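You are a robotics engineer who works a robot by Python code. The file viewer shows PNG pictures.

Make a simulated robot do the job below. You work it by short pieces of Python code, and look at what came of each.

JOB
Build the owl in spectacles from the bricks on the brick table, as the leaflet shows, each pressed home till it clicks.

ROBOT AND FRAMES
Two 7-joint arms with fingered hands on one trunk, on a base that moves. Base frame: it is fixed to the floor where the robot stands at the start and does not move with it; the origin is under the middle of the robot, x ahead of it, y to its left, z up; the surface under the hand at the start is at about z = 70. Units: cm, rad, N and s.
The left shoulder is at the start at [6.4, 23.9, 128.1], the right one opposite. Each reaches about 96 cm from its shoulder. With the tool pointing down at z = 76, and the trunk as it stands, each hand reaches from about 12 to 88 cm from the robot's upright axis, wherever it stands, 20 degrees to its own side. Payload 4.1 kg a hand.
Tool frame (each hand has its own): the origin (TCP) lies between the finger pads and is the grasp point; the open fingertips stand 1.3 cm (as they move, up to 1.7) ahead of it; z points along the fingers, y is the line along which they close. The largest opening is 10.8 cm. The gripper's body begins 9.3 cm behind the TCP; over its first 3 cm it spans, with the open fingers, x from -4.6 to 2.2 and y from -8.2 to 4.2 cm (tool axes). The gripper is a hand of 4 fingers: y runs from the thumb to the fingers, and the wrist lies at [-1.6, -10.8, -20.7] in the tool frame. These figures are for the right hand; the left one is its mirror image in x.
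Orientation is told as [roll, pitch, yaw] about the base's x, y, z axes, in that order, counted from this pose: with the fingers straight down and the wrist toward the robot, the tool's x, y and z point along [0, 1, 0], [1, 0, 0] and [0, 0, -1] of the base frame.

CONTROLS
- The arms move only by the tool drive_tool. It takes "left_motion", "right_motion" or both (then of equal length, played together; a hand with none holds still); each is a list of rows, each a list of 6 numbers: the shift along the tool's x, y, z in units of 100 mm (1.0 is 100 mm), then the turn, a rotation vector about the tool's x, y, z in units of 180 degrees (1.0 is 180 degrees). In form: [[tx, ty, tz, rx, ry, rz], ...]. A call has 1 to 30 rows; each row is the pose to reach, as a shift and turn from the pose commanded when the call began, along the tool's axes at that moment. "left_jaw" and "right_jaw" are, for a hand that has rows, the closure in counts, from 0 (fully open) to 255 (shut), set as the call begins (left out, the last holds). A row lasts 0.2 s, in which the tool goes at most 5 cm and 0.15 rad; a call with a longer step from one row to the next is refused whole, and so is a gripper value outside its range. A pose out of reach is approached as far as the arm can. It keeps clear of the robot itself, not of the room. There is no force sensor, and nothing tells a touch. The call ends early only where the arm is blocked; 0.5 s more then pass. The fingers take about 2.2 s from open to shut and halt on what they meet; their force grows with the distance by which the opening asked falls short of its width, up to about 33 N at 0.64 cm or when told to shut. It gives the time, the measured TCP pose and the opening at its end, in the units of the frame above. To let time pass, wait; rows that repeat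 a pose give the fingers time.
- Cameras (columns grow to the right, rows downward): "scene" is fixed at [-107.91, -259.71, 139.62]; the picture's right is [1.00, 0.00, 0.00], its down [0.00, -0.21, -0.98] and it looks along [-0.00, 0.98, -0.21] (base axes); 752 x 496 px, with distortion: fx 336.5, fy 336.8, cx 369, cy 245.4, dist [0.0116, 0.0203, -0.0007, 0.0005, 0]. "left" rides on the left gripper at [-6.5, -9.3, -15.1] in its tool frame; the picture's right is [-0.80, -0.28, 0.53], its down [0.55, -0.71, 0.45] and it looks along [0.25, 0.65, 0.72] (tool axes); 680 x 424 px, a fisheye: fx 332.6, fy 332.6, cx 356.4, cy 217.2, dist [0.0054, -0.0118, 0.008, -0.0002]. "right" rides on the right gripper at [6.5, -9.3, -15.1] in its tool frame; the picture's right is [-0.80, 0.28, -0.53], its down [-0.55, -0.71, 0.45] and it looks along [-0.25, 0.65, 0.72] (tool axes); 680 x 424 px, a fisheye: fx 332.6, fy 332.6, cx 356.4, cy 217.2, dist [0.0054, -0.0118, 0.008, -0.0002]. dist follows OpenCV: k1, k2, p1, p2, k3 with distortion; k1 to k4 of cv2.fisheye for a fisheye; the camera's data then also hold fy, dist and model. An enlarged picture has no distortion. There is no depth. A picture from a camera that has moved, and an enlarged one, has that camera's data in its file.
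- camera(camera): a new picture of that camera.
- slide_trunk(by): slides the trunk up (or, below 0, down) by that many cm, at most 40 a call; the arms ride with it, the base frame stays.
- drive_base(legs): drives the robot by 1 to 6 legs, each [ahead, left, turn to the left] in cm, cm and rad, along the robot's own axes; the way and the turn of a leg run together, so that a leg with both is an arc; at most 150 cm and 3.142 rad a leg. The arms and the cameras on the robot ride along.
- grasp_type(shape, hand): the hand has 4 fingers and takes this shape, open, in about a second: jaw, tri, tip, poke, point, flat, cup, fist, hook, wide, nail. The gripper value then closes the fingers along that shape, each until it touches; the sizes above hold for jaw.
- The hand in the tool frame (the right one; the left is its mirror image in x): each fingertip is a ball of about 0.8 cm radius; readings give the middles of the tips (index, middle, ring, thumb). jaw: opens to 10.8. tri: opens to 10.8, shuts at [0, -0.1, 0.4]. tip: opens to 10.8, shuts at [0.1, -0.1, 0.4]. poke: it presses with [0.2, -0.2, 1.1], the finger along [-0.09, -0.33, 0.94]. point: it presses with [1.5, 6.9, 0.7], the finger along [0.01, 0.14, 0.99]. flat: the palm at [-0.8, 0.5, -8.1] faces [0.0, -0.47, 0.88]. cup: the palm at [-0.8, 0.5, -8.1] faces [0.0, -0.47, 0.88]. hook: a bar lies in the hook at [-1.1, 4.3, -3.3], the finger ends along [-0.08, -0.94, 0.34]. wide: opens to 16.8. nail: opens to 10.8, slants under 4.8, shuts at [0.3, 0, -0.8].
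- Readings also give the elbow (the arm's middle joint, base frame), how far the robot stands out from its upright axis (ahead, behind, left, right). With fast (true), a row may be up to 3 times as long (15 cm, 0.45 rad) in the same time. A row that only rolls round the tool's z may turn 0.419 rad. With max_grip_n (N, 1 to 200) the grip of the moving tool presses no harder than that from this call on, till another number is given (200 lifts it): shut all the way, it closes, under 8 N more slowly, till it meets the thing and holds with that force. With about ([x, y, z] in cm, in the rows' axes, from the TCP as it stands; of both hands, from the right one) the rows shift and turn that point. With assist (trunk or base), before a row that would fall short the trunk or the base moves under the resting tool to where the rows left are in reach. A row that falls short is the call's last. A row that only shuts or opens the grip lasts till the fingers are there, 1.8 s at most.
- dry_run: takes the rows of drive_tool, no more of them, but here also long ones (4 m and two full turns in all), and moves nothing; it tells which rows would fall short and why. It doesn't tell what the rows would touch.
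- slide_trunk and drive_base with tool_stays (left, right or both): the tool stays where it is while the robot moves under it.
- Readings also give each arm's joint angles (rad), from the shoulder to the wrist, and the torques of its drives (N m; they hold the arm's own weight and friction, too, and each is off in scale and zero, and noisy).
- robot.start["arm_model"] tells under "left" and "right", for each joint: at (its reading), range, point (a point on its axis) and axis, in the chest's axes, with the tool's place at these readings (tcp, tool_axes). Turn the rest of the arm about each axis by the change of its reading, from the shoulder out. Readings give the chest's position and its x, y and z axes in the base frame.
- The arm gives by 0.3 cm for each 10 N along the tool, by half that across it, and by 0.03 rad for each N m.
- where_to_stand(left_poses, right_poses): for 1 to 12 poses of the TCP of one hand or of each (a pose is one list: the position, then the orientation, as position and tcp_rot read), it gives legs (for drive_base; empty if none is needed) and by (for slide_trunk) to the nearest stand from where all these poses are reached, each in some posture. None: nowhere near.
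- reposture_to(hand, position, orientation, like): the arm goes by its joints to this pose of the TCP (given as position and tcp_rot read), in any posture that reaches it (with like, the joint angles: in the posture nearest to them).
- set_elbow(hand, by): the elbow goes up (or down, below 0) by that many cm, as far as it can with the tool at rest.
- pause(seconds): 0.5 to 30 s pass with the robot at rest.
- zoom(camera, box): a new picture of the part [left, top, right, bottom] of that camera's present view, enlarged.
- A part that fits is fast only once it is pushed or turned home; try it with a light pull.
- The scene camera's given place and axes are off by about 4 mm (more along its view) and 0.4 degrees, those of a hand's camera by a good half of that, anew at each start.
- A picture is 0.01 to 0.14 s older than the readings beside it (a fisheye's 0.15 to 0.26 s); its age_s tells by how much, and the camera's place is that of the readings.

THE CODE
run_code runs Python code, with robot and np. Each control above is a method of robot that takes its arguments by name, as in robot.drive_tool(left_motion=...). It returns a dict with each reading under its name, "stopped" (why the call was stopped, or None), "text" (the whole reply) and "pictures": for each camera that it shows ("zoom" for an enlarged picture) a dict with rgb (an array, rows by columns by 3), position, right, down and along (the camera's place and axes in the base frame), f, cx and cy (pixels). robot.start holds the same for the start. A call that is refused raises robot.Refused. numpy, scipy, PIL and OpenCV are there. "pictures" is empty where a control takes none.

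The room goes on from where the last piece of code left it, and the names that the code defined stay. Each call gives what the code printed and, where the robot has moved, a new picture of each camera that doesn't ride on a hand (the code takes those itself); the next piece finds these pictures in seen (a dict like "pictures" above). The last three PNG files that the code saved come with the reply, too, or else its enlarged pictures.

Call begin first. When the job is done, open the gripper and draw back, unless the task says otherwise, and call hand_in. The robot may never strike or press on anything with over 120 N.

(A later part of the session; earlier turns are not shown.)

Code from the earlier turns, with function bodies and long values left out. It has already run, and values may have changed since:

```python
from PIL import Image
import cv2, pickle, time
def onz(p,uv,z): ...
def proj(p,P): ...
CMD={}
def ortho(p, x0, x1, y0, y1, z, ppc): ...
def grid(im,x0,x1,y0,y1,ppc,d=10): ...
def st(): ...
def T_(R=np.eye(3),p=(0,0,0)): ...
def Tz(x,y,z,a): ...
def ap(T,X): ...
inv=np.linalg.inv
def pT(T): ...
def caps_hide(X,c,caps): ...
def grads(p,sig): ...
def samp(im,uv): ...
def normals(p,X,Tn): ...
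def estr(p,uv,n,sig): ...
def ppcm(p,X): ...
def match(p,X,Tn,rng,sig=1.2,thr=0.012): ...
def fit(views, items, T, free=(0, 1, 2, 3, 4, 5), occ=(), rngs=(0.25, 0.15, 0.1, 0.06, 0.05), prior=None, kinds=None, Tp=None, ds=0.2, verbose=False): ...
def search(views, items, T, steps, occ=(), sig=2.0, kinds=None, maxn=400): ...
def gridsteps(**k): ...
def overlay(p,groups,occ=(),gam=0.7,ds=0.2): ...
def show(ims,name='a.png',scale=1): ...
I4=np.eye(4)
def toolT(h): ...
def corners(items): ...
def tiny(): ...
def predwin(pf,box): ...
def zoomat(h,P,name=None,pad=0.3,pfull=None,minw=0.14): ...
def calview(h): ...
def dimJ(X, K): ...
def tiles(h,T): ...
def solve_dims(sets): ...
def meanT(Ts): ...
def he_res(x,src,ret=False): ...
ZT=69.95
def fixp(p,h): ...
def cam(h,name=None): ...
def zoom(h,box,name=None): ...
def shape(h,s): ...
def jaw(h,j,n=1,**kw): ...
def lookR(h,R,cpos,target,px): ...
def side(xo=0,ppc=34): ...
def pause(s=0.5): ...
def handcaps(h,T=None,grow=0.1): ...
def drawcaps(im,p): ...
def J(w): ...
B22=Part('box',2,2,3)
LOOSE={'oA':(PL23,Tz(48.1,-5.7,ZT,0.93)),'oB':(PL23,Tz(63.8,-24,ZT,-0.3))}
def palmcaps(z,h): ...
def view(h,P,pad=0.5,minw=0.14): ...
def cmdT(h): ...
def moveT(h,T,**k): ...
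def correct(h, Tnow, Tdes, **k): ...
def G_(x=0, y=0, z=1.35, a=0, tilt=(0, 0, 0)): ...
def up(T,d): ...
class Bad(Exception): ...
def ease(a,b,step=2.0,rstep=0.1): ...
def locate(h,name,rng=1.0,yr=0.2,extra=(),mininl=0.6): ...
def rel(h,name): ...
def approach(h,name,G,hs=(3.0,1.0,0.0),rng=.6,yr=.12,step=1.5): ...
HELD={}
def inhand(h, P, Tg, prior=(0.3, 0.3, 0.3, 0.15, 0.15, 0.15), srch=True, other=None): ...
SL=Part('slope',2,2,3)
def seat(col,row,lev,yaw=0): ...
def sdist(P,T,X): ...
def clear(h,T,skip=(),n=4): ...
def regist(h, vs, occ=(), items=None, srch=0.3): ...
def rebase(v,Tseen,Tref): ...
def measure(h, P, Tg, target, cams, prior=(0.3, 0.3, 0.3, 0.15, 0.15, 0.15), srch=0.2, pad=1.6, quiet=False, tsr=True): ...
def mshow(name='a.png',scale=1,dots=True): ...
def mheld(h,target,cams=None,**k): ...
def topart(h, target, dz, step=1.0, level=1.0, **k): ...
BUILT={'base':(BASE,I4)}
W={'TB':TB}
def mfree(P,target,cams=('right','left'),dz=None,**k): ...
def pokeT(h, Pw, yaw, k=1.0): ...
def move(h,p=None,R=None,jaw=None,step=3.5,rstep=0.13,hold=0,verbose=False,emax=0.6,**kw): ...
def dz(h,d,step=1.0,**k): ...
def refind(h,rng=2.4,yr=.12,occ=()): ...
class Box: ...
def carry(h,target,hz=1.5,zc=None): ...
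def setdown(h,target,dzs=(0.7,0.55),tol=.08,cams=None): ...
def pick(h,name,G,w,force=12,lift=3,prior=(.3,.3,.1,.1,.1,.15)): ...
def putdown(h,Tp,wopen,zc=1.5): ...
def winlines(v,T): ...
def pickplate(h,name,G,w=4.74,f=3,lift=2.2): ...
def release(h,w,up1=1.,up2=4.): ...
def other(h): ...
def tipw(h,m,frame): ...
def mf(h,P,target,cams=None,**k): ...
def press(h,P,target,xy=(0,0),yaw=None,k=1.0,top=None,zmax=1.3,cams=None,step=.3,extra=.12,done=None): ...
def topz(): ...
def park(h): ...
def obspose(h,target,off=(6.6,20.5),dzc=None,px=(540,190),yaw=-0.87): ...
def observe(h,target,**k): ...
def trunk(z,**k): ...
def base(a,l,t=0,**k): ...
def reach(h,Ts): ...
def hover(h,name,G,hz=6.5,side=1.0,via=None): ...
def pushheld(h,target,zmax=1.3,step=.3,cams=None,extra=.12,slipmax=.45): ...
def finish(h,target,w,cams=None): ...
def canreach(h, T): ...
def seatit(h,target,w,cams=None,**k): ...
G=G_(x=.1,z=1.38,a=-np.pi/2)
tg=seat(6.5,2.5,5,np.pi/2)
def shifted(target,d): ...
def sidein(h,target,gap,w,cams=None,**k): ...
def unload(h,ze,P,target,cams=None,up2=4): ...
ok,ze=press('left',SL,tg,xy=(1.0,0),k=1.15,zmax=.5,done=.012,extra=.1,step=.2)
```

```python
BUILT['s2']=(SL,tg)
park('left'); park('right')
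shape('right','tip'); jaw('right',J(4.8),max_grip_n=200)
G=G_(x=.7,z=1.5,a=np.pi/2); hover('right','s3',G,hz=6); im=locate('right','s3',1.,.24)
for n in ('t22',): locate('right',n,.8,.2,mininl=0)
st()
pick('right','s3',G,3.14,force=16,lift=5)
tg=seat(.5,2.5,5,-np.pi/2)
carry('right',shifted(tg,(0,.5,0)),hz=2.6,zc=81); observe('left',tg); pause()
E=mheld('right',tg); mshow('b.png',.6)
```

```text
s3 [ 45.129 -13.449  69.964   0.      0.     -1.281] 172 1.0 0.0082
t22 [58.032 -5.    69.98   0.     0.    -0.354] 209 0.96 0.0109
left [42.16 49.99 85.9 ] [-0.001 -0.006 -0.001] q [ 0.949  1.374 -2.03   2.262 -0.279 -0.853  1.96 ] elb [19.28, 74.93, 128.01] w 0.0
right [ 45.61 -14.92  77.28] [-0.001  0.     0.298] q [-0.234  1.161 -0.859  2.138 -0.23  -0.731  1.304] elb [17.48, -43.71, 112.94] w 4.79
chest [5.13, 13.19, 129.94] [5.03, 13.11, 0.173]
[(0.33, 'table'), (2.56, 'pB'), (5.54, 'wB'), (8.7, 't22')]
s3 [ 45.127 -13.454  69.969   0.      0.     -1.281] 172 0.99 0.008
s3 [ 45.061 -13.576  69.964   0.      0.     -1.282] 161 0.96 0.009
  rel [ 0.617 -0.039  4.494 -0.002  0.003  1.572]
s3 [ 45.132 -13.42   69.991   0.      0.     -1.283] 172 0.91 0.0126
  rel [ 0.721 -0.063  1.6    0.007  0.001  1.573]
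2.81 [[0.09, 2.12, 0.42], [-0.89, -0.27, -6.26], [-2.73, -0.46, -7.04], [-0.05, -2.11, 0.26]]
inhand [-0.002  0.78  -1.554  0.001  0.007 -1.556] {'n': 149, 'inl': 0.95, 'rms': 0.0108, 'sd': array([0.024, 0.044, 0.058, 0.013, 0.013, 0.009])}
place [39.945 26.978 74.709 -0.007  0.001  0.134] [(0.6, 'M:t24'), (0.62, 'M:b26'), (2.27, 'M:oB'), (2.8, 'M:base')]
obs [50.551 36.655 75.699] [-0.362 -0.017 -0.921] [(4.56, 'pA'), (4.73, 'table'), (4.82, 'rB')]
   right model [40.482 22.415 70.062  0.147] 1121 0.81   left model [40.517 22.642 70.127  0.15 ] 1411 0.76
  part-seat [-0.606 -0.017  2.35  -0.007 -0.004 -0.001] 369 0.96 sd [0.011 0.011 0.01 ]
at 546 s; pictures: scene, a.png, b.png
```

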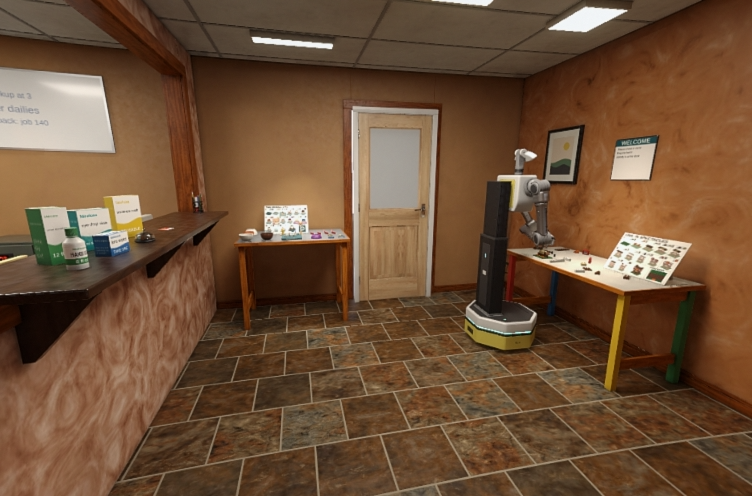

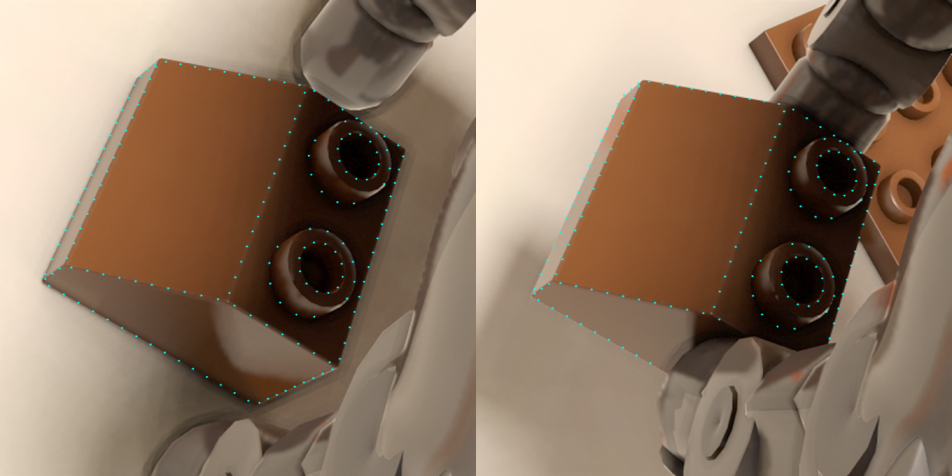

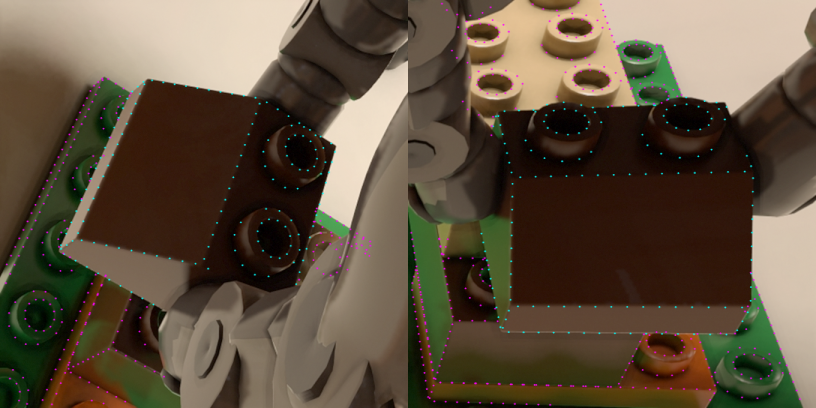

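```python
sidein('right',tg,(0,.3,0),4.6,extra=.25); st()
```

```text
part-seat [-0.204 -0.014  0.684 -0.012 -0.004 -0.001] 375 0.95 sd [0.012 0.011 0.011]
  part-seat [-0.025  0.03   0.593  0.005  0.    -0.   ] 371 0.94 sd [0.012 0.011 0.011]
  part-seat [-0.019  0.     0.309  0.01  -0.003  0.002] 369 0.95 sd [0.012 0.011 0.011]
     give 0.12 slip -0.01 base [40.517 22.507  0.148]
  part-seat [-0.017 -0.003  0.071  0.005 -0.008  0.003] 370 0.94 sd [0.012 0.012 0.011]
     give 0.06 slip 0.04 base [40.48  22.408  0.149]
  part-seat [-0.015  0.002  0.011  0.009 -0.012 -0.001] 371 0.93 sd [0.011 0.012 0.011]
     give 0.13 slip 0.04 base [40.519 22.547  0.15 ]
   right model [40.458 22.477 70.101  0.149] 1313 0.88   left model [40.485 22.645 70.137  0.153] 1836 0.83
  part-seat [-0.016 -0.006 -0.011 -0.003  0.01  -0.001] 422 0.94 sd [0.011 0.009 0.01 ]
s3 HOME
left [50.6  36.73 75.66] [-0.364 -0.021 -0.921] q [ 1.011  0.888 -1.981  1.503 -0.072  0.307  1.475] elb [32.79, 66.1, 118.59] w 0.0
right [39.95 26.49 79.67] [-0.004 -0.014  0.133] q [ 0.152  0.099 -1.299  1.854 -0.485 -1.655  1.316] elb [23.0, -8.57, 92.36] w 4.65
chest [5.16, 13.35, 130.02] [5.03, 13.11, 0.173]
at 562 s; pictures: scene, c.png
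```

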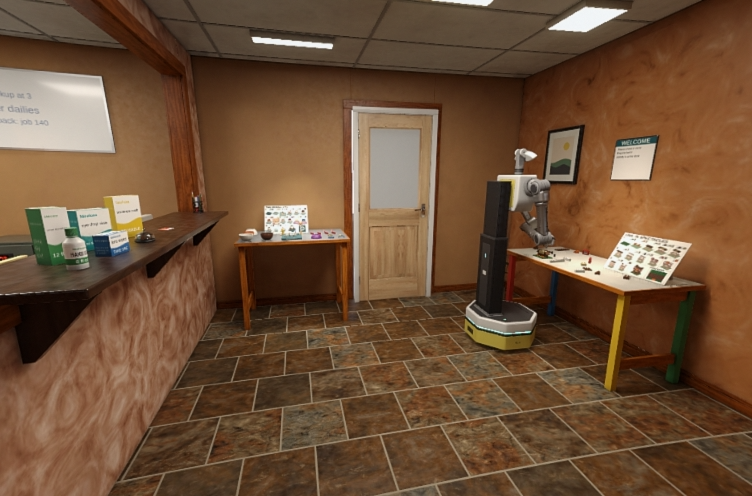

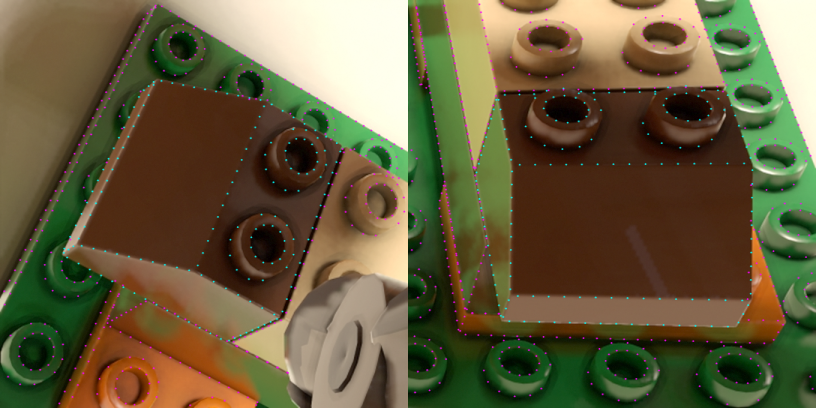

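```python
dz('right',3); shape('right','tri'); jaw('right',J(4.8),max_grip_n=200)
G=G_(z=1.55); hover('right','t22',G,hz=6,via=82)
pick('right','t22',G,3.14,force=25,lift=5)
tg=seat(3.5,2.5,8)
carry('right',tg,hz=1.5,zc=82); observe('left',tg); pause()
E=mheld('right',tg); seatit('right',tg,4.6,extra=.6)
```

```text
[(0.28, 'table'), (6.75, 'gB'), (6.93, 'pB'), (7.25, 'leaflet')]
t22 [58.016 -4.93  69.975  0.     0.    -0.356] 213 1.0 0.0119
t22 [57.956 -4.949 69.979  0.     0.    -0.356] 190 0.95 0.0112
  rel [ 0.069 -0.05   4.556 -0.002  0.002  0.003]
t22 [57.974 -4.973 69.963  0.     0.    -0.353] 196 0.98 0.0113
  rel [-0.12  -0.007  1.479 -0.001 -0.005 -0.007]
2.35 [[0.93, 2.02, 0.54], [-0.94, 2.13, 0.42], [-2.67, -0.4, -7.05], [-0.13, -2.14, 0.22]]
inhand [-0.07  -0.004 -1.443 -0.019  0.014  0.039] {'n': 171, 'inl': 0.93, 'rms': 0.0111, 'sd': array([0.057, 0.028, 0.07 , 0.009, 0.013, 0.007])}
place [40.511 22.459 76.514  0.019 -0.013  0.11 ] [(0.4, 'M:t24'), (1.83, 'M:s2'), (1.95, 'M:s3'), (2.09, 'M:b26')]
obs [50.675 34.899 76.69 ] [-0.419 -0.115 -0.91 ] [(5.06, 'rB'), (5.73, 'table'), (5.98, 'pA')]
   right model [40.445 22.548 70.04   0.15 ] 1318 0.84   left model [40.443 22.597 70.152  0.152] 1604 0.82
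  part-seat [-0.247  0.039  1.239  0.009  0.013 -0.003] 408 0.93 sd [0.012 0.011 0.009]
  part-seat [ 0.066 -0.013  0.662  0.004 -0.006 -0.003] 407 0.91 sd [0.012 0.011 0.009]
  part-seat [ 0.003 -0.017  0.33   0.005 -0.009 -0.002] 405 0.92 sd [0.013 0.011 0.009]
     give 0.16 slip 0.02 base [40.491 22.442  0.149]
  part-seat [ 0.006 -0.008  0.259  0.007 -0.015 -0.   ] 400 0.91 sd [0.013 0.012 0.01 ]
     give 0.33 slip 0.05 base [40.555 22.415  0.149]
  part-seat [ 0.008 -0.008  0.023  0.004 -0.012  0.   ] 397 0.92 sd [0.013 0.012 0.01 ]
     give 0.37 slip 0.07 base [40.512 22.508  0.148]
   right model [40.451 22.515 70.107  0.159] 1523 0.85   left model [40.424 22.572 70.145  0.161] 1767 0.86
  part-seat [ 0.002 -0.001 -0.001  0.003 -0.006  0.001] 454 0.94 sd [0.009 0.011 0.009]
t22 HOME
at 605 s; pictures: scene, a.png, c.png
```

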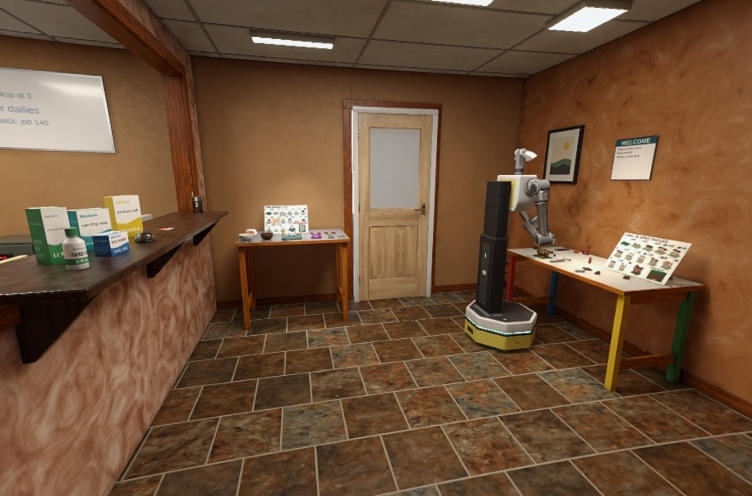

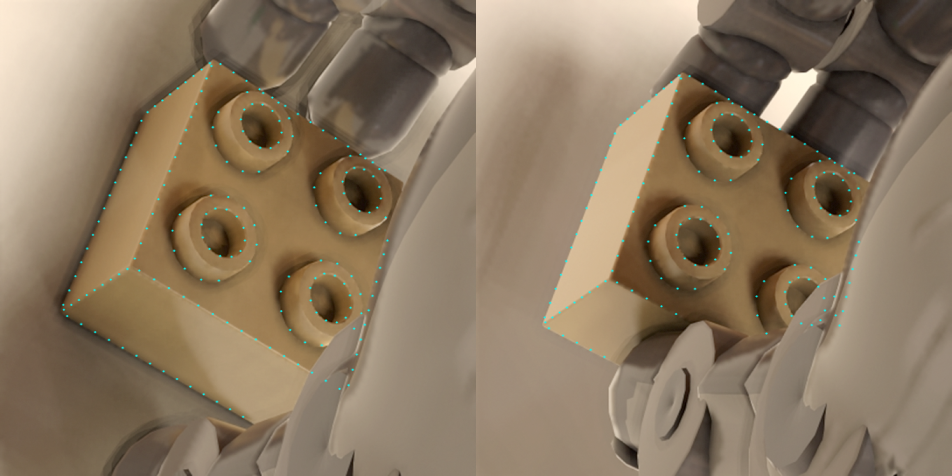

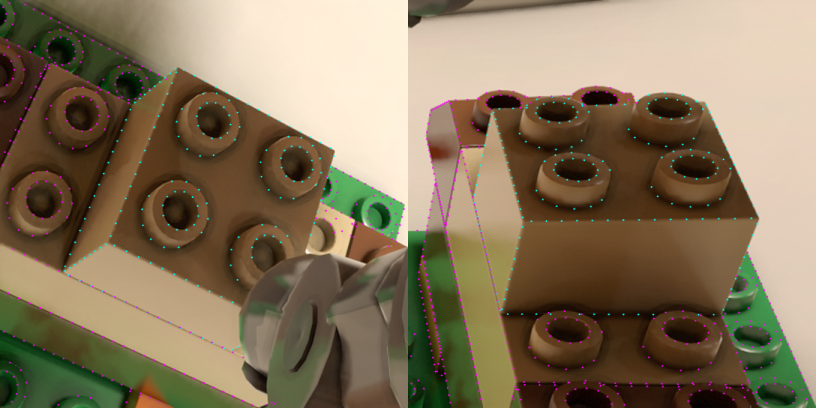

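```python
def audit(cams=('left','right'),names=None,extra=()):
    vs=list(extra)
    for c in cams:
        items=list(BUILT.values()); vw=view(c,corners([(P,W['TB']@L) for P,L in items]),pad=.3)
        Ts,info=regist(c,[vw]); vs.append(rebase(vw,Ts,W['TB']))
        for n in (names or []): vs.append(rebase(view(c,corners([(BUILT[n][0],W['TB']@BUILT[n][1])]),pad=.5),Ts,W['TB']))
    for n,(P,L) in BUILT.items():
        if names and n not in names: continue
        occ=[(Q,W['TB']@M) for k,(Q,M) in BUILT.items() if k!=n]
        try:
            T,info=fit(vs,[(P,I4)],W['TB']@L,occ=occ,prior=[.1,.1,.2,.03,.03,.03],rngs=(.1,.06,.05),ds=.12)
            print(n,pT(inv(W['TB']@L)@T),info['n'],info['inl'],'sd z %.3f'%info['sd'][2])
        except Exception as ex_: print(n,'unseen')
    return vs
audit()
jaw('right',J(4.8))
LOOSE['bB']=(B22,Tz(65.5,-38.4,ZT,0.7-np.pi/2))
G=G_(z=1.55); hover('right','bB',G,hz=6,via=83); im=locate('right','bB',1.,.24); print(clear('right',LOOSE['bB'][1]@G,skip=['bB'])); st(); show([im],scale=.5)
```

```text
base [-0.001 -0.004 -0.006 -0.    -0.001  0.   ] 2016 0.79 sd z 0.006
oA [ 0.004 -0.012  0.019 -0.012 -0.011  0.001] 217 0.95 sd z 0.021
oB [-0.004 -0.002  0.016 -0.007 -0.     0.002] 302 0.78 sd z 0.019
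b26 [ 0.    -0.005  0.015 -0.003  0.002 -0.   ] 378 0.87 sd z 0.012
t24 [ 0.006  0.006  0.012 -0.001 -0.004 -0.001] 459 0.87 sd z 0.012
s2 [-0.016  0.001  0.025  0.008  0.019  0.01 ] 157 0.87 sd z 0.022
s3 [ 0.014  0.008 -0.005  0.004 -0.01   0.006] 518 0.86 sd z 0.010
t22 [-0.002  0.     0.001  0.004 -0.001 -0.   ] 538 0.86 sd z 0.009
bB [ 65.547 -38.503  69.98    0.      0.     -0.871] 213 0.99 0.0114
[(0.32, 'table'), (5.63, 'leaflet'), (6.02, 'stand'), (9.34, 's4')]
left [50.59 34.86 76.56] [-0.42  -0.117 -0.914] q [ 0.934  0.892 -1.88   1.489 -0.038  0.379  1.414] elb [31.14, 66.22, 116.61] w 0.0
right [ 64.69 -39.01  77.22] [-0.005  0.002 -0.869] q [-0.019  0.822 -0.26   1.569  0.15  -1.194  1.41 ] elb [23.19, -35.7, 103.3] w 4.77
chest [5.35, 13.04, 130.12] [5.03, 13.11, 0.173]
at 615 s; pictures: scene, a.png
```

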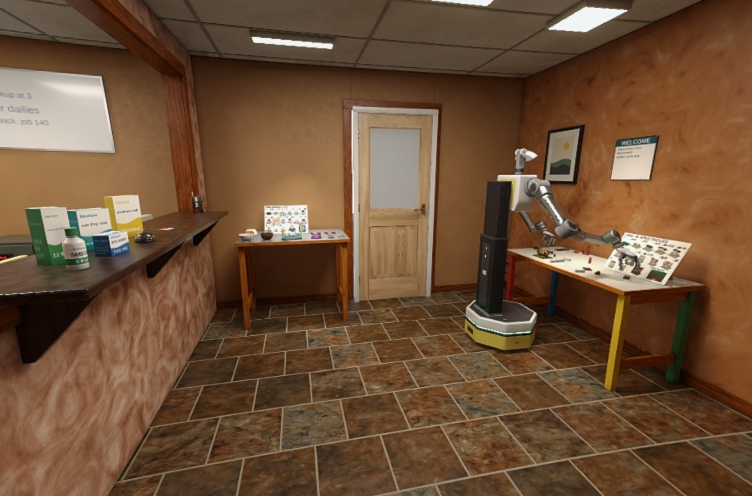

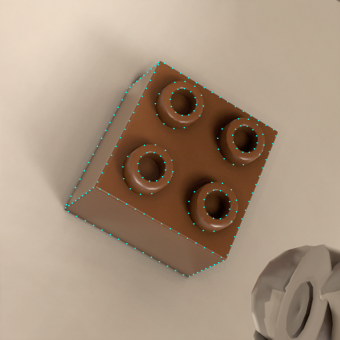

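```python
pick('right','bB',G,3.14,force=20,lift=5)
tg=seat(5.5,2.5,8)
carry('right',shifted(tg,(0,-.5,0)),hz=2.7,zc=82); pause()
E=mheld('right',tg); sidein('right',tg,(0,-.3,0),4.6,extra=.3)
```

```text
[(0.32, 'table'), (5.63, 'leaflet'), (6.02, 'stand'), (9.34, 's4')]
bB [ 65.549 -38.503  69.979   0.      0.     -0.871] 213 0.98 0.0109
bB [ 65.424 -38.507  69.969   0.      0.     -0.873] 191 0.98 0.0107
  rel [ 0.03  -0.058  4.525  0.001 -0.     0.005]
bB [ 65.508 -38.559  69.967   0.      0.     -0.87 ] 195 0.95 0.0117
  rel [ 0.02  -0.066  1.597  0.001  0.002 -0.007]
2.45 [[0.88, 1.91, 0.42], [-1.0, 2.02, 0.41], [-2.66, -0.59, -7.17], [-0.13, -2.3, 0.25]]
inhand [-0.216  0.047 -1.543 -0.017  0.002  0.033] {'n': 177, 'inl': 0.93, 'rms': 0.0103, 'sd': array([0.047, 0.026, 0.061, 0.009, 0.012, 0.007])}
place [41.257 18.817 76.612  0.017 -0.001  0.126] [(0.6, 'M:s2'), (0.64, 'M:t24'), (0.7, 'M:t22'), (2.32, 'M:b26')]
   right model [40.454 22.482 70.104  0.16 ] 1591 0.85   left model [40.448 22.56  70.153  0.162] 1678 0.84
  part-seat [-0.158 -0.474  2.418  0.009  0.017  0.017] 413 0.91 sd [0.012 0.011 0.009]
  part-seat [ 0.011 -0.298  0.685  0.003 -0.003  0.002] 386 0.89 sd [0.013 0.012 0.009]
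  part-seat [-0.002  0.051  0.599  0.008 -0.002 -0.001] 363 0.9 sd [0.013 0.015 0.009]
  part-seat [0.004 0.001 0.339 0.009 0.001 0.005] 360 0.89 sd [0.013 0.015 0.009]
     give 0.08 slip 0.02 base [40.441 22.533  0.158]
  part-seat [ 0.005  0.002  0.3    0.011 -0.003  0.005] 360 0.89 sd [0.013 0.015 0.01 ]
     give 0.30 slip 0.06 base [40.439 22.52   0.156]
  part-seat [-0.003  0.002  0.002  0.004  0.001  0.004] 347 0.91 sd [0.014 0.016 0.01 ]
     give 0.32 slip 0.08 base [40.443 22.576  0.157]
   right model [40.396 22.482 69.997  0.16 ] 1574 0.88   left model [40.399 22.607 70.155  0.162] 1797 0.87
  part-seat [ 0.008 -0.01  -0.012  0.001 -0.005  0.004] 394 0.9 sd [0.01  0.016 0.01 ]
bB HOME
at 652 s; pictures: scene, a.png, c.png
```

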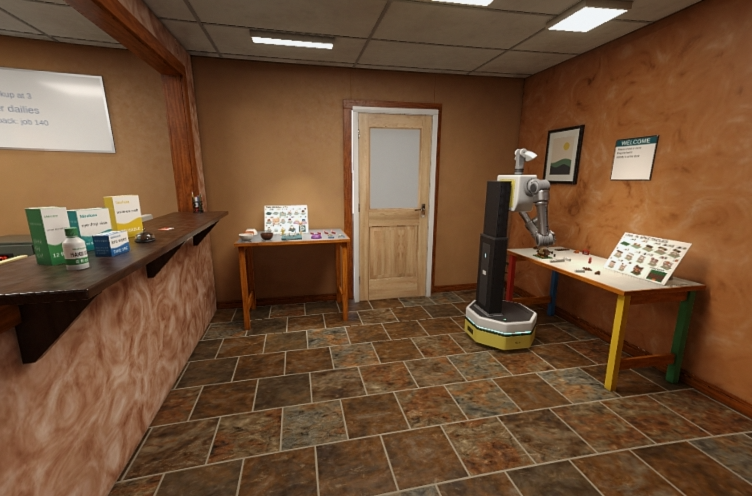

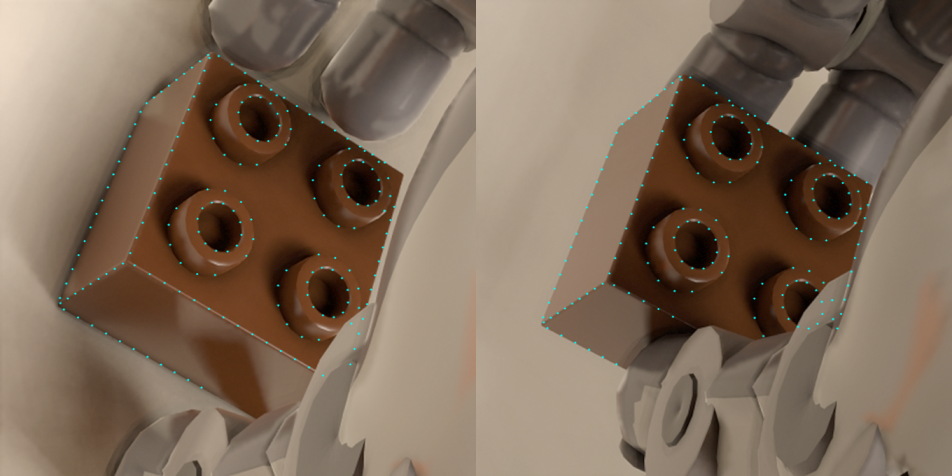

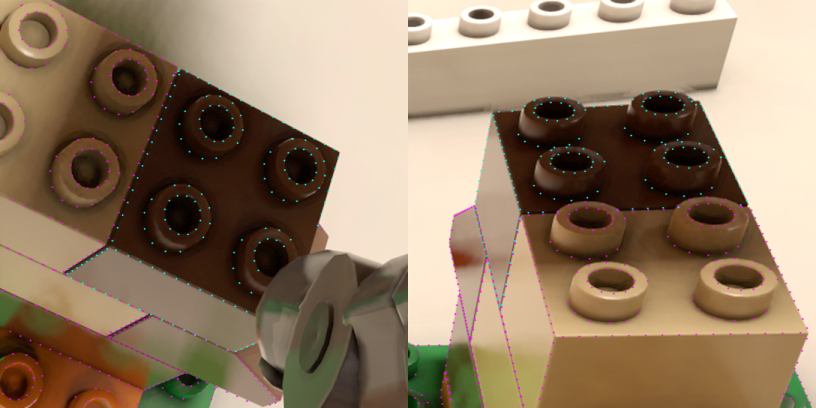

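```python
jaw('right',J(4.8)); park('left'); move('right',[58,0,86],[0,0,-.15]); pause()
trunk(123,tool_stays='both'); st()
im=locate('right','bA',1.2,.24,mininl=0)
P,T=LOOSE['leaflet']; pf=cam('right'); a=pf['rgb'].copy(); pl_=cam('left'); b=pl_['rgb'].copy()
for p_,i_ in ((pf,a),(pl_,b)):
    for u in proj(p_,ap(T,[[-21.5,0,z] for z in np.linspace(0,30,16)])): cv2.circle(i_,(int(u[0]),int(u[1])),2,(0,255,255),-1)
show([a,b]); G=G_(z=1.55); print(clear('right',LOOSE['bA'][1]@G,skip=['bA']),canreach('right',LOOSE['bA'][1]@G))
```

```text
trunk None
left [42.12 50.07 85.83] [-0.002 -0.003  0.002] q [ 0.885  1.506 -1.819  2.442 -0.079 -0.89   1.744] elb [15.09, 76.09, 123.83] w 0.0
right [58.04 -0.01 85.87] [-0.001  0.001 -0.149] q [ 0.216  0.541 -0.661  2.292 -0.021 -1.805  1.126] elb [29.85, -24.74, 90.84] w 4.78
chest [5.05, 13.23, 123.38] [5.03, 13.11, 0.173]
bA [85.97  -2.414 69.951  0.     0.    -0.261] 183 0.9 0.011
[(0.34, 'table'), (3.5, 'stand'), (4.04, 'leaflet'), (12.07, 'gB')] every row is in reach
at 662 s; pictures: scene, a.png
```

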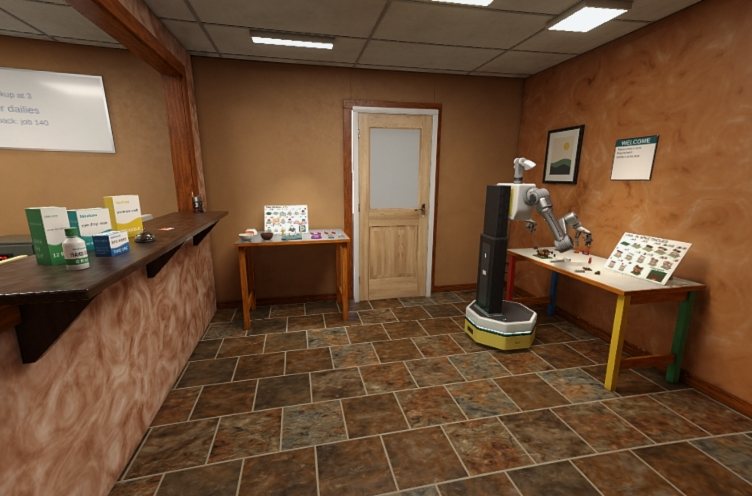

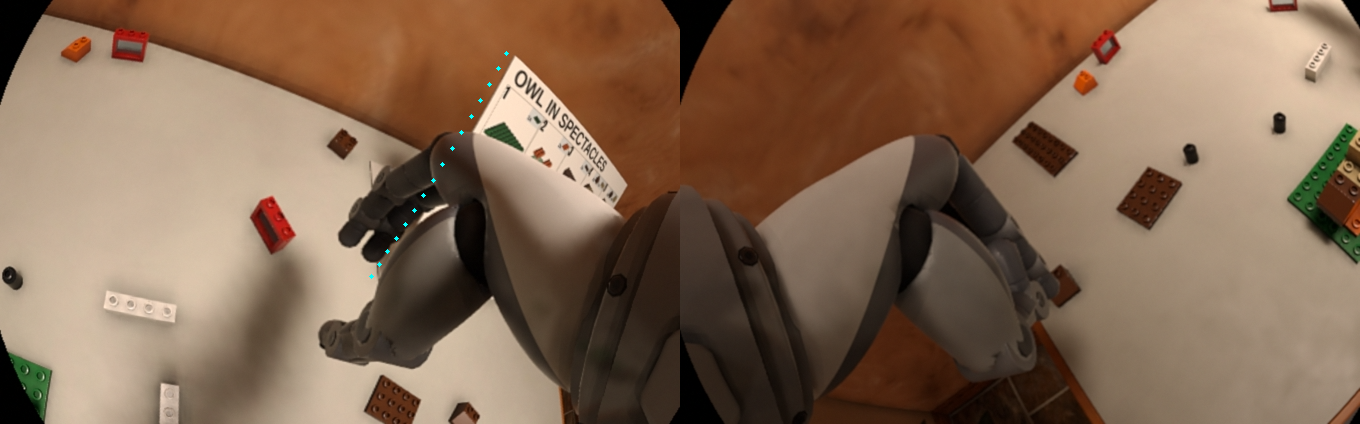

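```python
move('right',[76,1,79],[0,0,-.26],step=2.5); pause(); im=locate('right','bA',.8,.12,mininl=.5); st()
hover('right','bA',G,hz=5,side=0); st()
pick('right','bA',G,3.14,force=20,lift=5.5)
move('right',[72,2,79],step=2); move('right',[55,5,84],[0,0,.1]); trunk(132,tool_stays='both'); st()
```

```text
bA [85.839 -2.258 69.948  0.     0.    -0.266] 119 0.87 0.0108
left [42.12 50.09 85.8 ] [-0.002 -0.003  0.002] q [ 0.89   1.511 -1.819  2.45  -0.073 -0.892  1.74 ] elb [15.05, 76.35, 123.66] w 0.0
right [76.03  1.01 78.77] [-0.004  0.005 -0.262] q [ 0.487  0.45  -0.614  1.62   0.066 -1.466  1.141] elb [39.26, -18.61, 93.31] w 4.78
chest [5.33, 13.27, 122.99] [5.03, 13.11, 0.173]
left [42.12 50.08 85.8 ] [-0.002 -0.003  0.002] q [ 0.888  1.511 -1.819  2.45  -0.075 -0.892  1.74 ] elb [14.76, 76.07, 123.51] w 0.0
right [85.71 -2.44 76.27] [-0.005  0.003 -0.271] q [ 0.656  0.436 -0.604  1.19   0.159 -1.192  1.068] elb [44.09, -16.1, 96.92] w 4.78
chest [5.38, 13.27, 123.03] [5.03, 13.11, 0.173]
[(0.34, 'table'), (3.54, 'stand'), (4.24, 'leaflet'), (11.88, 'gB')]
bA [85.846 -2.237 69.96   0.     0.    -0.266] 201 0.98 0.0107
bA [85.873 -2.242 69.973  0.     0.    -0.267] 189 0.96 0.0115
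  rel [0.018 0.116 4.581 0.    0.001 0.003]
bA [85.935 -2.321 69.966  0.     0.    -0.266] 198 0.94 0.0116
  rel [-0.041 -0.063  1.593 -0.     0.001  0.003]
2.36 [[0.86, 1.93, 0.45], [-0.94, 1.95, 0.41], [-2.75, -0.35, -7.13], [-0.04, -2.35, 0.3]]
inhand [-0.215  0.128 -1.535  0.005  0.006  0.006] {'n': 178, 'inl': 0.92, 'rms': 0.0116, 'sd': array([0.051, 0.028, 0.062, 0.009, 0.012, 0.007])}
trunk None
left [42.11 50.2  85.74] [-0.002 -0.003  0.002] q [ 0.744  1.351 -1.815  2.224 -0.248 -0.848  1.852] elb [16.84, 75.0, 126.19] w 0.0
right [54.98  5.   83.79] [-0.003  0.005  0.099] q [ 0.117  0.536 -0.845  2.107 -0.122 -1.433  1.072] elb [25.74, -25.08, 98.63] w 2.37
chest [5.18, 13.33, 132.07] [5.03, 13.11, 0.173]
at 683 s; pictures: scene, a.png
```

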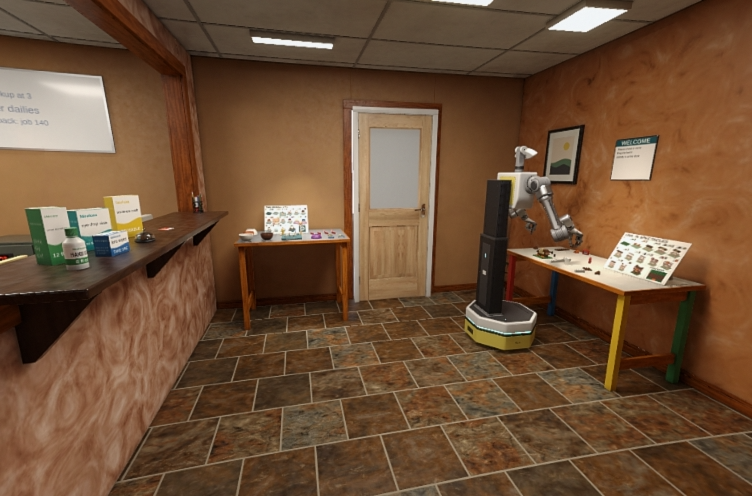

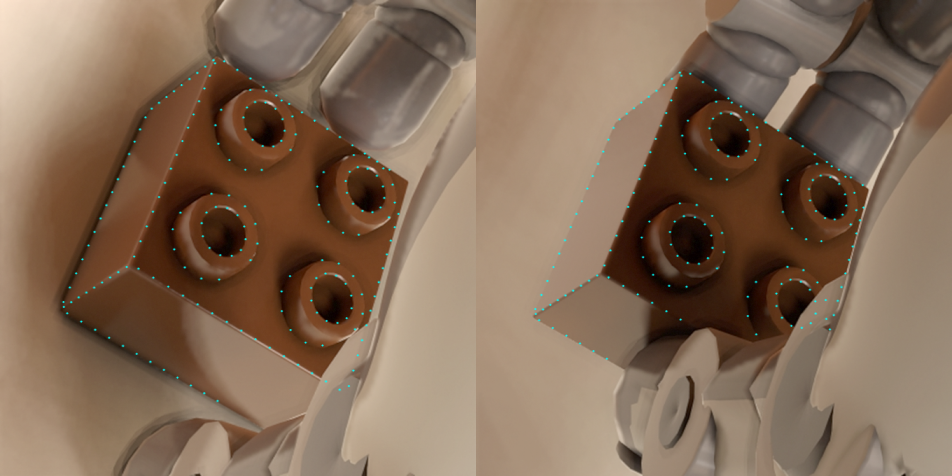

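```python
tg=seat(1.5,2.5,8)
carry('right',shifted(tg,(0,.5,0)),hz=2.7,zc=83); observe('left',tg); pause()
E=mheld('right',tg); sidein('right',tg,(0,.3,0),4.6,extra=.3)
```

```text
place [40.028 26.046 76.607 -0.005 -0.006  0.154] [(0.4, 'M:t22'), (0.51, 'M:s3'), (0.58, 'M:t24'), (2.19, 'M:b26')]
obs [50.202 35.548 76.28 ] [-0.406 -0.077 -0.909] [(5.21, 'rB'), (5.32, 'table'), (5.57, 'pA')]
   right model [40.355 22.497 70.106  0.16 ] 1215 0.85   left model [40.412 22.58  70.012  0.164] 1610 0.77
  part-seat [-0.035  0.492  2.814 -0.007  0.008 -0.003] 418 0.9 sd [0.012 0.011 0.009]
  part-seat [-0.007  0.386  0.688 -0.003  0.    -0.003] 416 0.89 sd [0.013 0.011 0.01 ]
  part-seat [-0.025 -0.02   0.605 -0.003  0.002 -0.004] 418 0.91 sd [0.013 0.011 0.01 ]
  part-seat [ 0.     0.008  0.315  0.003  0.002 -0.002] 419 0.91 sd [0.013 0.011 0.01 ]
     give 0.09 slip 0.02 base [40.376 22.455  0.159]
  part-seat [-0.003  0.009  0.277  0.002  0.002  0.   ] 415 0.89 sd [0.013 0.012 0.01 ]
     give 0.33 slip 0.06 base [40.509 22.411  0.16 ]
  part-seat [-0.001  0.011  0.038  0.014 -0.006  0.005] 413 0.91 sd [0.015 0.012 0.011]
     give 0.32 slip 0.10 base [40.44  22.451  0.161]
   right model [40.313 22.525 70.048  0.176] 1300 0.87   left model [40.342 22.524 70.006  0.181] 1774 0.8
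  part-seat [ 0.01  -0.002 -0.014 -0.002 -0.004  0.007] 469 0.92 sd [0.009 0.011 0.01 ]
bA HOME
at 710 s; pictures: scene, c.png
```

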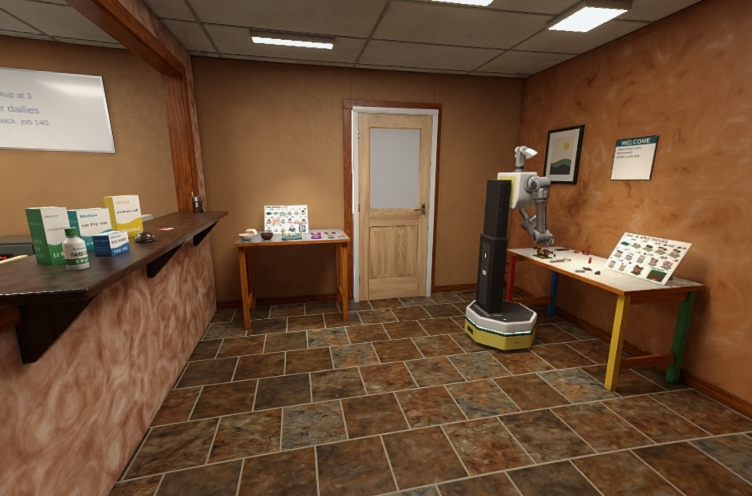

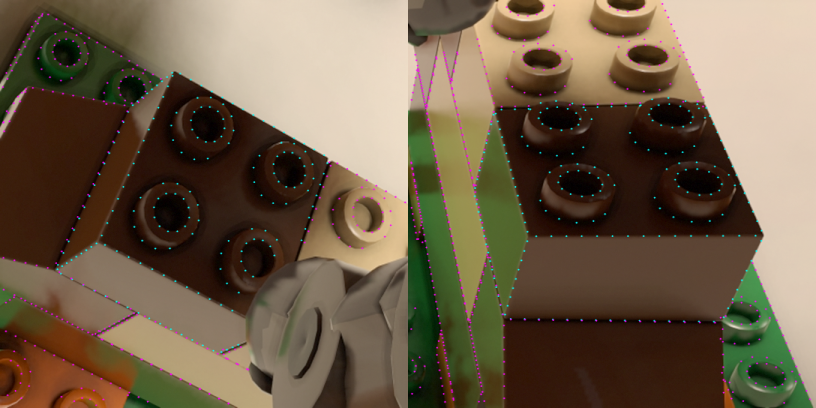

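```python
park('right'); dz('left',6,2); shape('left','tri'); jaw('left',J(5.9),max_grip_n=200)
trunk(127,tool_stays='both')
G=G_(z=1.33); hover('left','p38',G,hz=6,via=82); im=locate('left','p38',1.2,.16); st()
def slide(h,name,G,Ts,w=4.74,f=4):
    print(clear(h,LOOSE[name][1]@G,skip=[name],n=3))
    im=approach(h,name,G,hs=(1.5,0)); jaw(h,J(w-.45),max_grip_n=f); pause()
    D=cmdT(h)@inv(LOOSE[name][1]@G); dzz=CMD[h][0][2]
    for T in Ts:
        Tt=T@G; print(clear(h,Tt,skip=[name],n=3)); move(h,np.r_[Tt[:2,3],dzz],Tt[:3,:3],step=1.5,rstep=.08)
    jaw(h,J(w+1.1)); pause(); dz(h,5,1.5); pause(); LOOSE[name]=(LOOSE[name][0],Ts[-1]); return locate(h,name,1.,.2)
im=slide('left','p38',G,[Tz(68,47,ZT,-.46),Tz(65.5,45.6,ZT,.39)]); show([im],scale=.6)
```

```text
trunk None
Traceback (most recent call last):
  File "code77", line 4, in <module>
    G=G_(z=1.33); hover('left','p38',G,hz=6,via=82); im=locate('left','p38',1.2,.16); st()
                  ~~~~~^^^^^^^^^^^^^^^^^^^^^^^^^^^^
  File "code60", line 17, in hover
    reach(h,[up(Th,zc-Th[2,3]),Th,up(T,-.5)])
    ~~~~~^^^^^^^^^^^^^^^^^^^^^^^^^^^^^^^^^^^^
  File "code60", line 13, in reach
    if not t.startswith('every'): raise Bad(t)
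                                  ^^^^^^^^^^^^
Bad: left hand would fall short: row 3 (row 3: joint 3 at its end (1 is at the shoulder); short by 4.8 cm and 0.0 rad; the last pose is in reach with the trunk moved by -5.0 cm; with assist the robot looks for a place from which the rows are in reach)
at 721 s; pictures: scene
```

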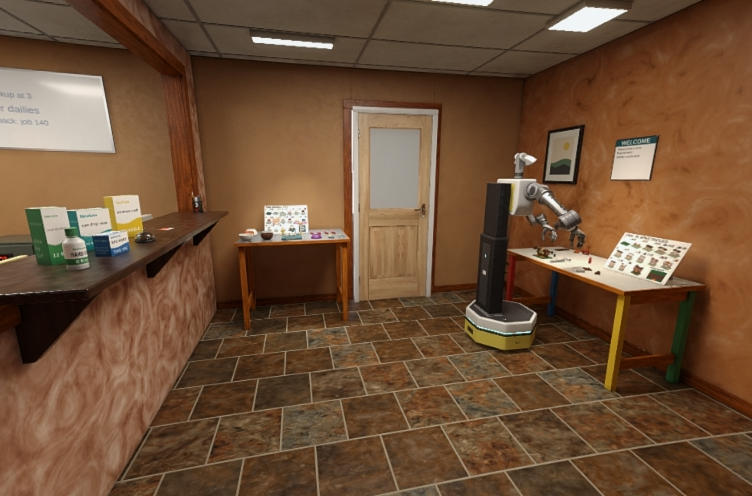

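```python
move('left',[50,44,86],[0,0,-.6]); base(8,4); st()
hover('left','p38',G,hz=6,via=82); im=locate('left','p38',1.2,.16); st()
def slide(h,name,G,Ts,w=4.74,f=4):
    print(clear(h,LOOSE[name][1]@G,skip=[name],n=3))
    im=approach(h,name,G,hs=(1.5,0)); jaw(h,J(w-.45),max_grip_n=f); pause()
    dzz=CMD[h][0][2]
    for T in Ts:
        Tt=T@G; print(clear(h,Tt,skip=[name],n=3)); move(h,np.r_[Tt[:2,3],dzz],Tt[:3,:3],step=1.5,rstep=.08)
    jaw(h,J(w+1.1)); pause(); dz(h,5,1.5); pause(); LOOSE[name]=(LOOSE[name][0],Ts[-1]); return locate(h,name,1.,.2)
im=slide('left','p38',G,[Tz(68,47,ZT,-.46),Tz(65.5,45.6,ZT,.39)]); show([im],scale=.6)
```

```text
base None [11.99, 18.26, 0.173]
left [57.06 49.28 86.1 ] [ 0.     0.001 -0.6  ] q [ 1.264  1.255 -2.121  2.105 -0.122 -0.363  1.571] elb [33.73, 77.79, 128.62] w 5.78
right [54.19 -4.65 86.06] [ 0.004 -0.002  0.301] q [-0.162  1.192 -0.745  2.499  0.026 -1.082  1.15 ] elb [26.89, -38.51, 110.63] w 4.71
chest [12.42, 18.53, 126.94] [11.99, 18.26, 0.173]
p38 [71.72  49.212 69.972  0.     0.    -1.298] 648 0.86 0.0127
left [72.38 49.15 77.24] [ 0.     0.004 -1.309] q [ 1.248  0.764 -2.145  1.122 -0.007  0.597  1.124] elb [46.07, 66.33, 120.39] w 5.78
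right [54.23 -4.7  86.02] [ 0.006 -0.002  0.301] q [-0.162  1.194 -0.745  2.499  0.024 -1.082  1.15 ] elb [27.2, -38.37, 111.17] w 4.71
chest [12.5, 18.55, 126.86] [11.98, 18.25, 0.173]
[(0.03, 'table'), (5.25, 'os'), (11.86, 'gA')]
p38 [71.722 49.208 69.97   0.     0.    -1.298] 648 0.87 0.0124
p38 [71.798 49.272 69.991  0.     0.    -1.299] 565 0.83 0.0105
  rel [ 0.019  0.047  2.885  0.004 -0.008 -0.003]
p38 [71.627 49.228 70.006  0.     0.    -1.299] 522 0.83 0.0106
  rel [-0.017 -0.058  1.313 -0.005  0.002 -0.003]
[(0.02, 'table'), (6.09, 'os'), (9.91, 'pA')]
[(0.02, 'table'), (5.65, 'pA'), (8.68, 'os')]
p38 [65.489 45.592 69.971  0.     0.     0.265] 621 0.86 0.0109
at 746 s; pictures: scene, a.png
```

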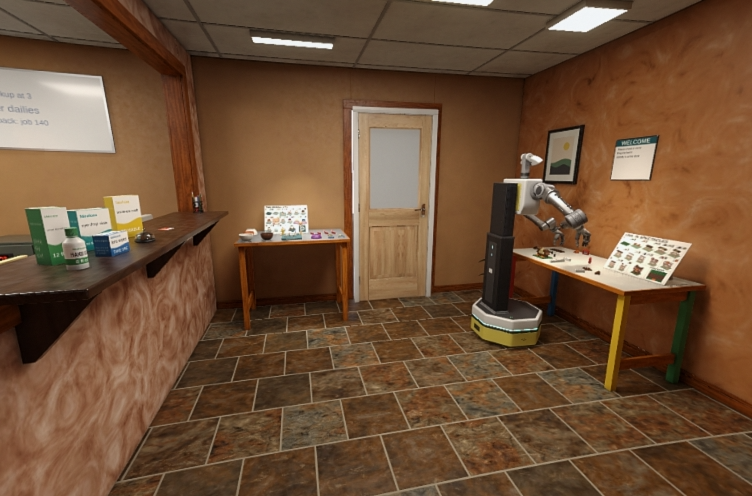

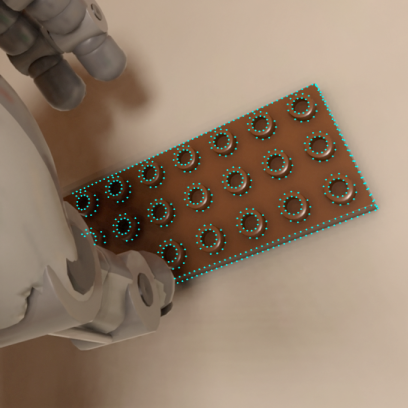

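```python
dz('left',4); shape('left','tip'); jaw('left',J(4.8),max_grip_n=200)
move('left',[70,40,80],[0,0,0.]); pause()
pf=cam('left'); im,_=ortho(pf,73,87,26,42,71,35); grid(im,73,87,26,42,35,d=2).save('b.png')
ims=[locate('left',n,1.2,.28,mininl=0) for n in ('os','gA')]; show(ims,scale=.6)
```

```text
os [78.26  38.083 69.956  0.     0.    -1.516] 178 0.97 0.0109
gA [82.059 31.035 69.963  0.     0.     0.425] 216 0.95 0.012
at 752 s; pictures: scene, b.png, a.png
```

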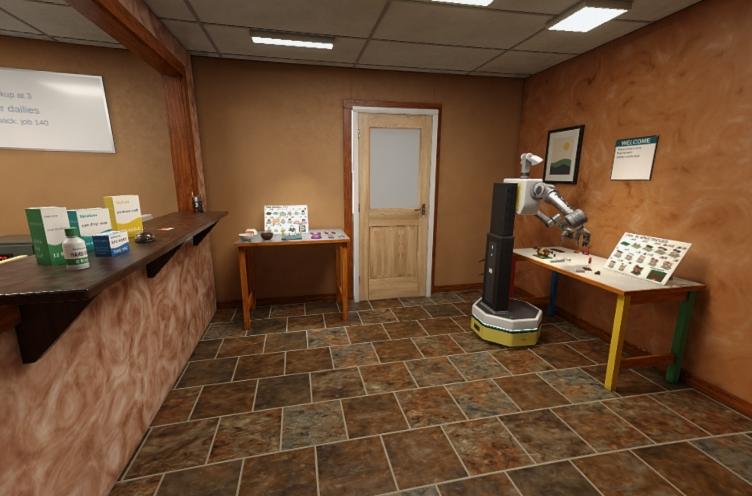

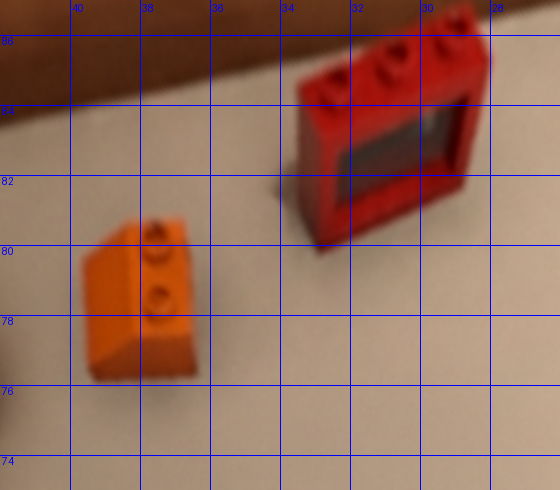

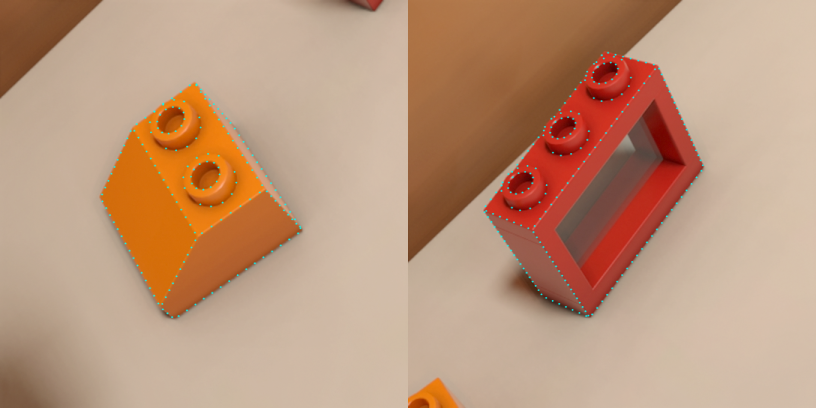

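```python
zz=zoom('scene',[540,290,752,430],'a.png'); ZZ=zz
print(onz(zz,[(376,250)],0))
for off in (0,3,6,9):
    P=np.array([[94+off-0.218*(y+4)/0.976,y,0] for y in np.linspace(-110,60,30)])
    im=np.array(Image.open('a.png'))
    for u in proj(zz,P): cv2.circle(im,(int(u[0]),int(u[1])),1,(0,255,255) if off%6==0 else (255,0,255),-1)
    Image.fromarray(im).save('a.png')
```

```text
[[ 98.937 -22.437   0.   ]]
at 752 s; pictures: a.png
```

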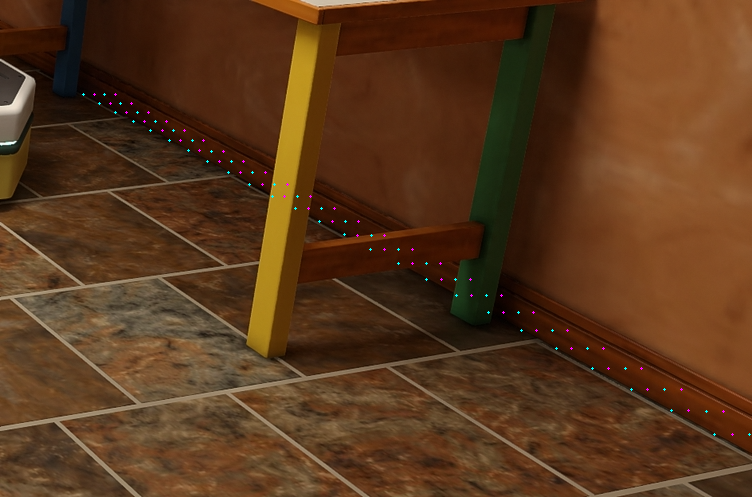

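```python
LOOSE['wall']=(Box(5,200,250),Tz(94+2.5+5.1,-4,0,0.22))
G=G_(x=.3,z=1.5,a=np.pi/2); hover('left','os',G,hz=6,side=0); pick('left','os',G,3.14,force=14,lift=5)
Tp=Tz(63,28,ZT,-.1); reach('left',[up(Tp@inv(HELD['left'][2]),5),Tp@inv(HELD['left'][2])])
im=putdown('left',Tp,4.8,zc=5); st()
```

```text
[(0.33, 'table'), (2.93, 'wall'), (3.61, 'gA'), (4.79, 'p38')]
os [78.21  38.049 69.959  0.     0.    -1.517] 176 0.98 0.0097
os [78.168 37.984 69.971  0.     0.    -1.514] 158 0.88 0.011
  rel [ 0.29  -0.06   4.553  0.001 -0.004  1.572]
os [78.256 38.039 69.976  0.     0.    -1.514] 161 0.86 0.0123
  rel [ 0.39   0.103  1.586  0.001 -0.004  1.572]
2.83 [[0.02, 1.97, 0.38], [0.84, -0.29, -6.24], [2.67, -0.34, -7.06], [0.14, -2.24, 0.31]]
inhand [-0.068  0.385 -1.515  0.011  0.003 -1.566] {'n': 142, 'inl': 0.99, 'rms': 0.012, 'sd': array([0.033, 0.064, 0.076, 0.013, 0.009, 0.008])}
put [(0.31, 'table'), (6.71, 'rB'), (7.08, 'p38'), (9.27, 'pA')]
inhand [-0.167  0.307 -1.414  0.009 -0.003 -1.587] {'n': 144, 'inl': 0.97, 'rms': 0.0106, 'sd': array([0.039, 0.065, 0.086, 0.013, 0.008, 0.008])}
os [63.014 27.87  69.95   0.     0.    -0.113] 167 0.95 0.0089
left [63.35 28.11 76.74] [-0.001  0.01   1.485] q [ 0.925  0.195 -1.475  1.552  0.75  -2.012  2.869] elb [46.63, 48.25, 104.13] w 4.83
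right [54.16 -4.72 86.11] [ 0.006 -0.002  0.301] q [-0.159  1.19  -0.747  2.499  0.026 -1.086  1.15 ] elb [26.74, -38.44, 110.75] w 4.71
chest [12.41, 18.38, 126.9] [11.98, 18.25, 0.173]
at 777 s; pictures: scene, a.png
```

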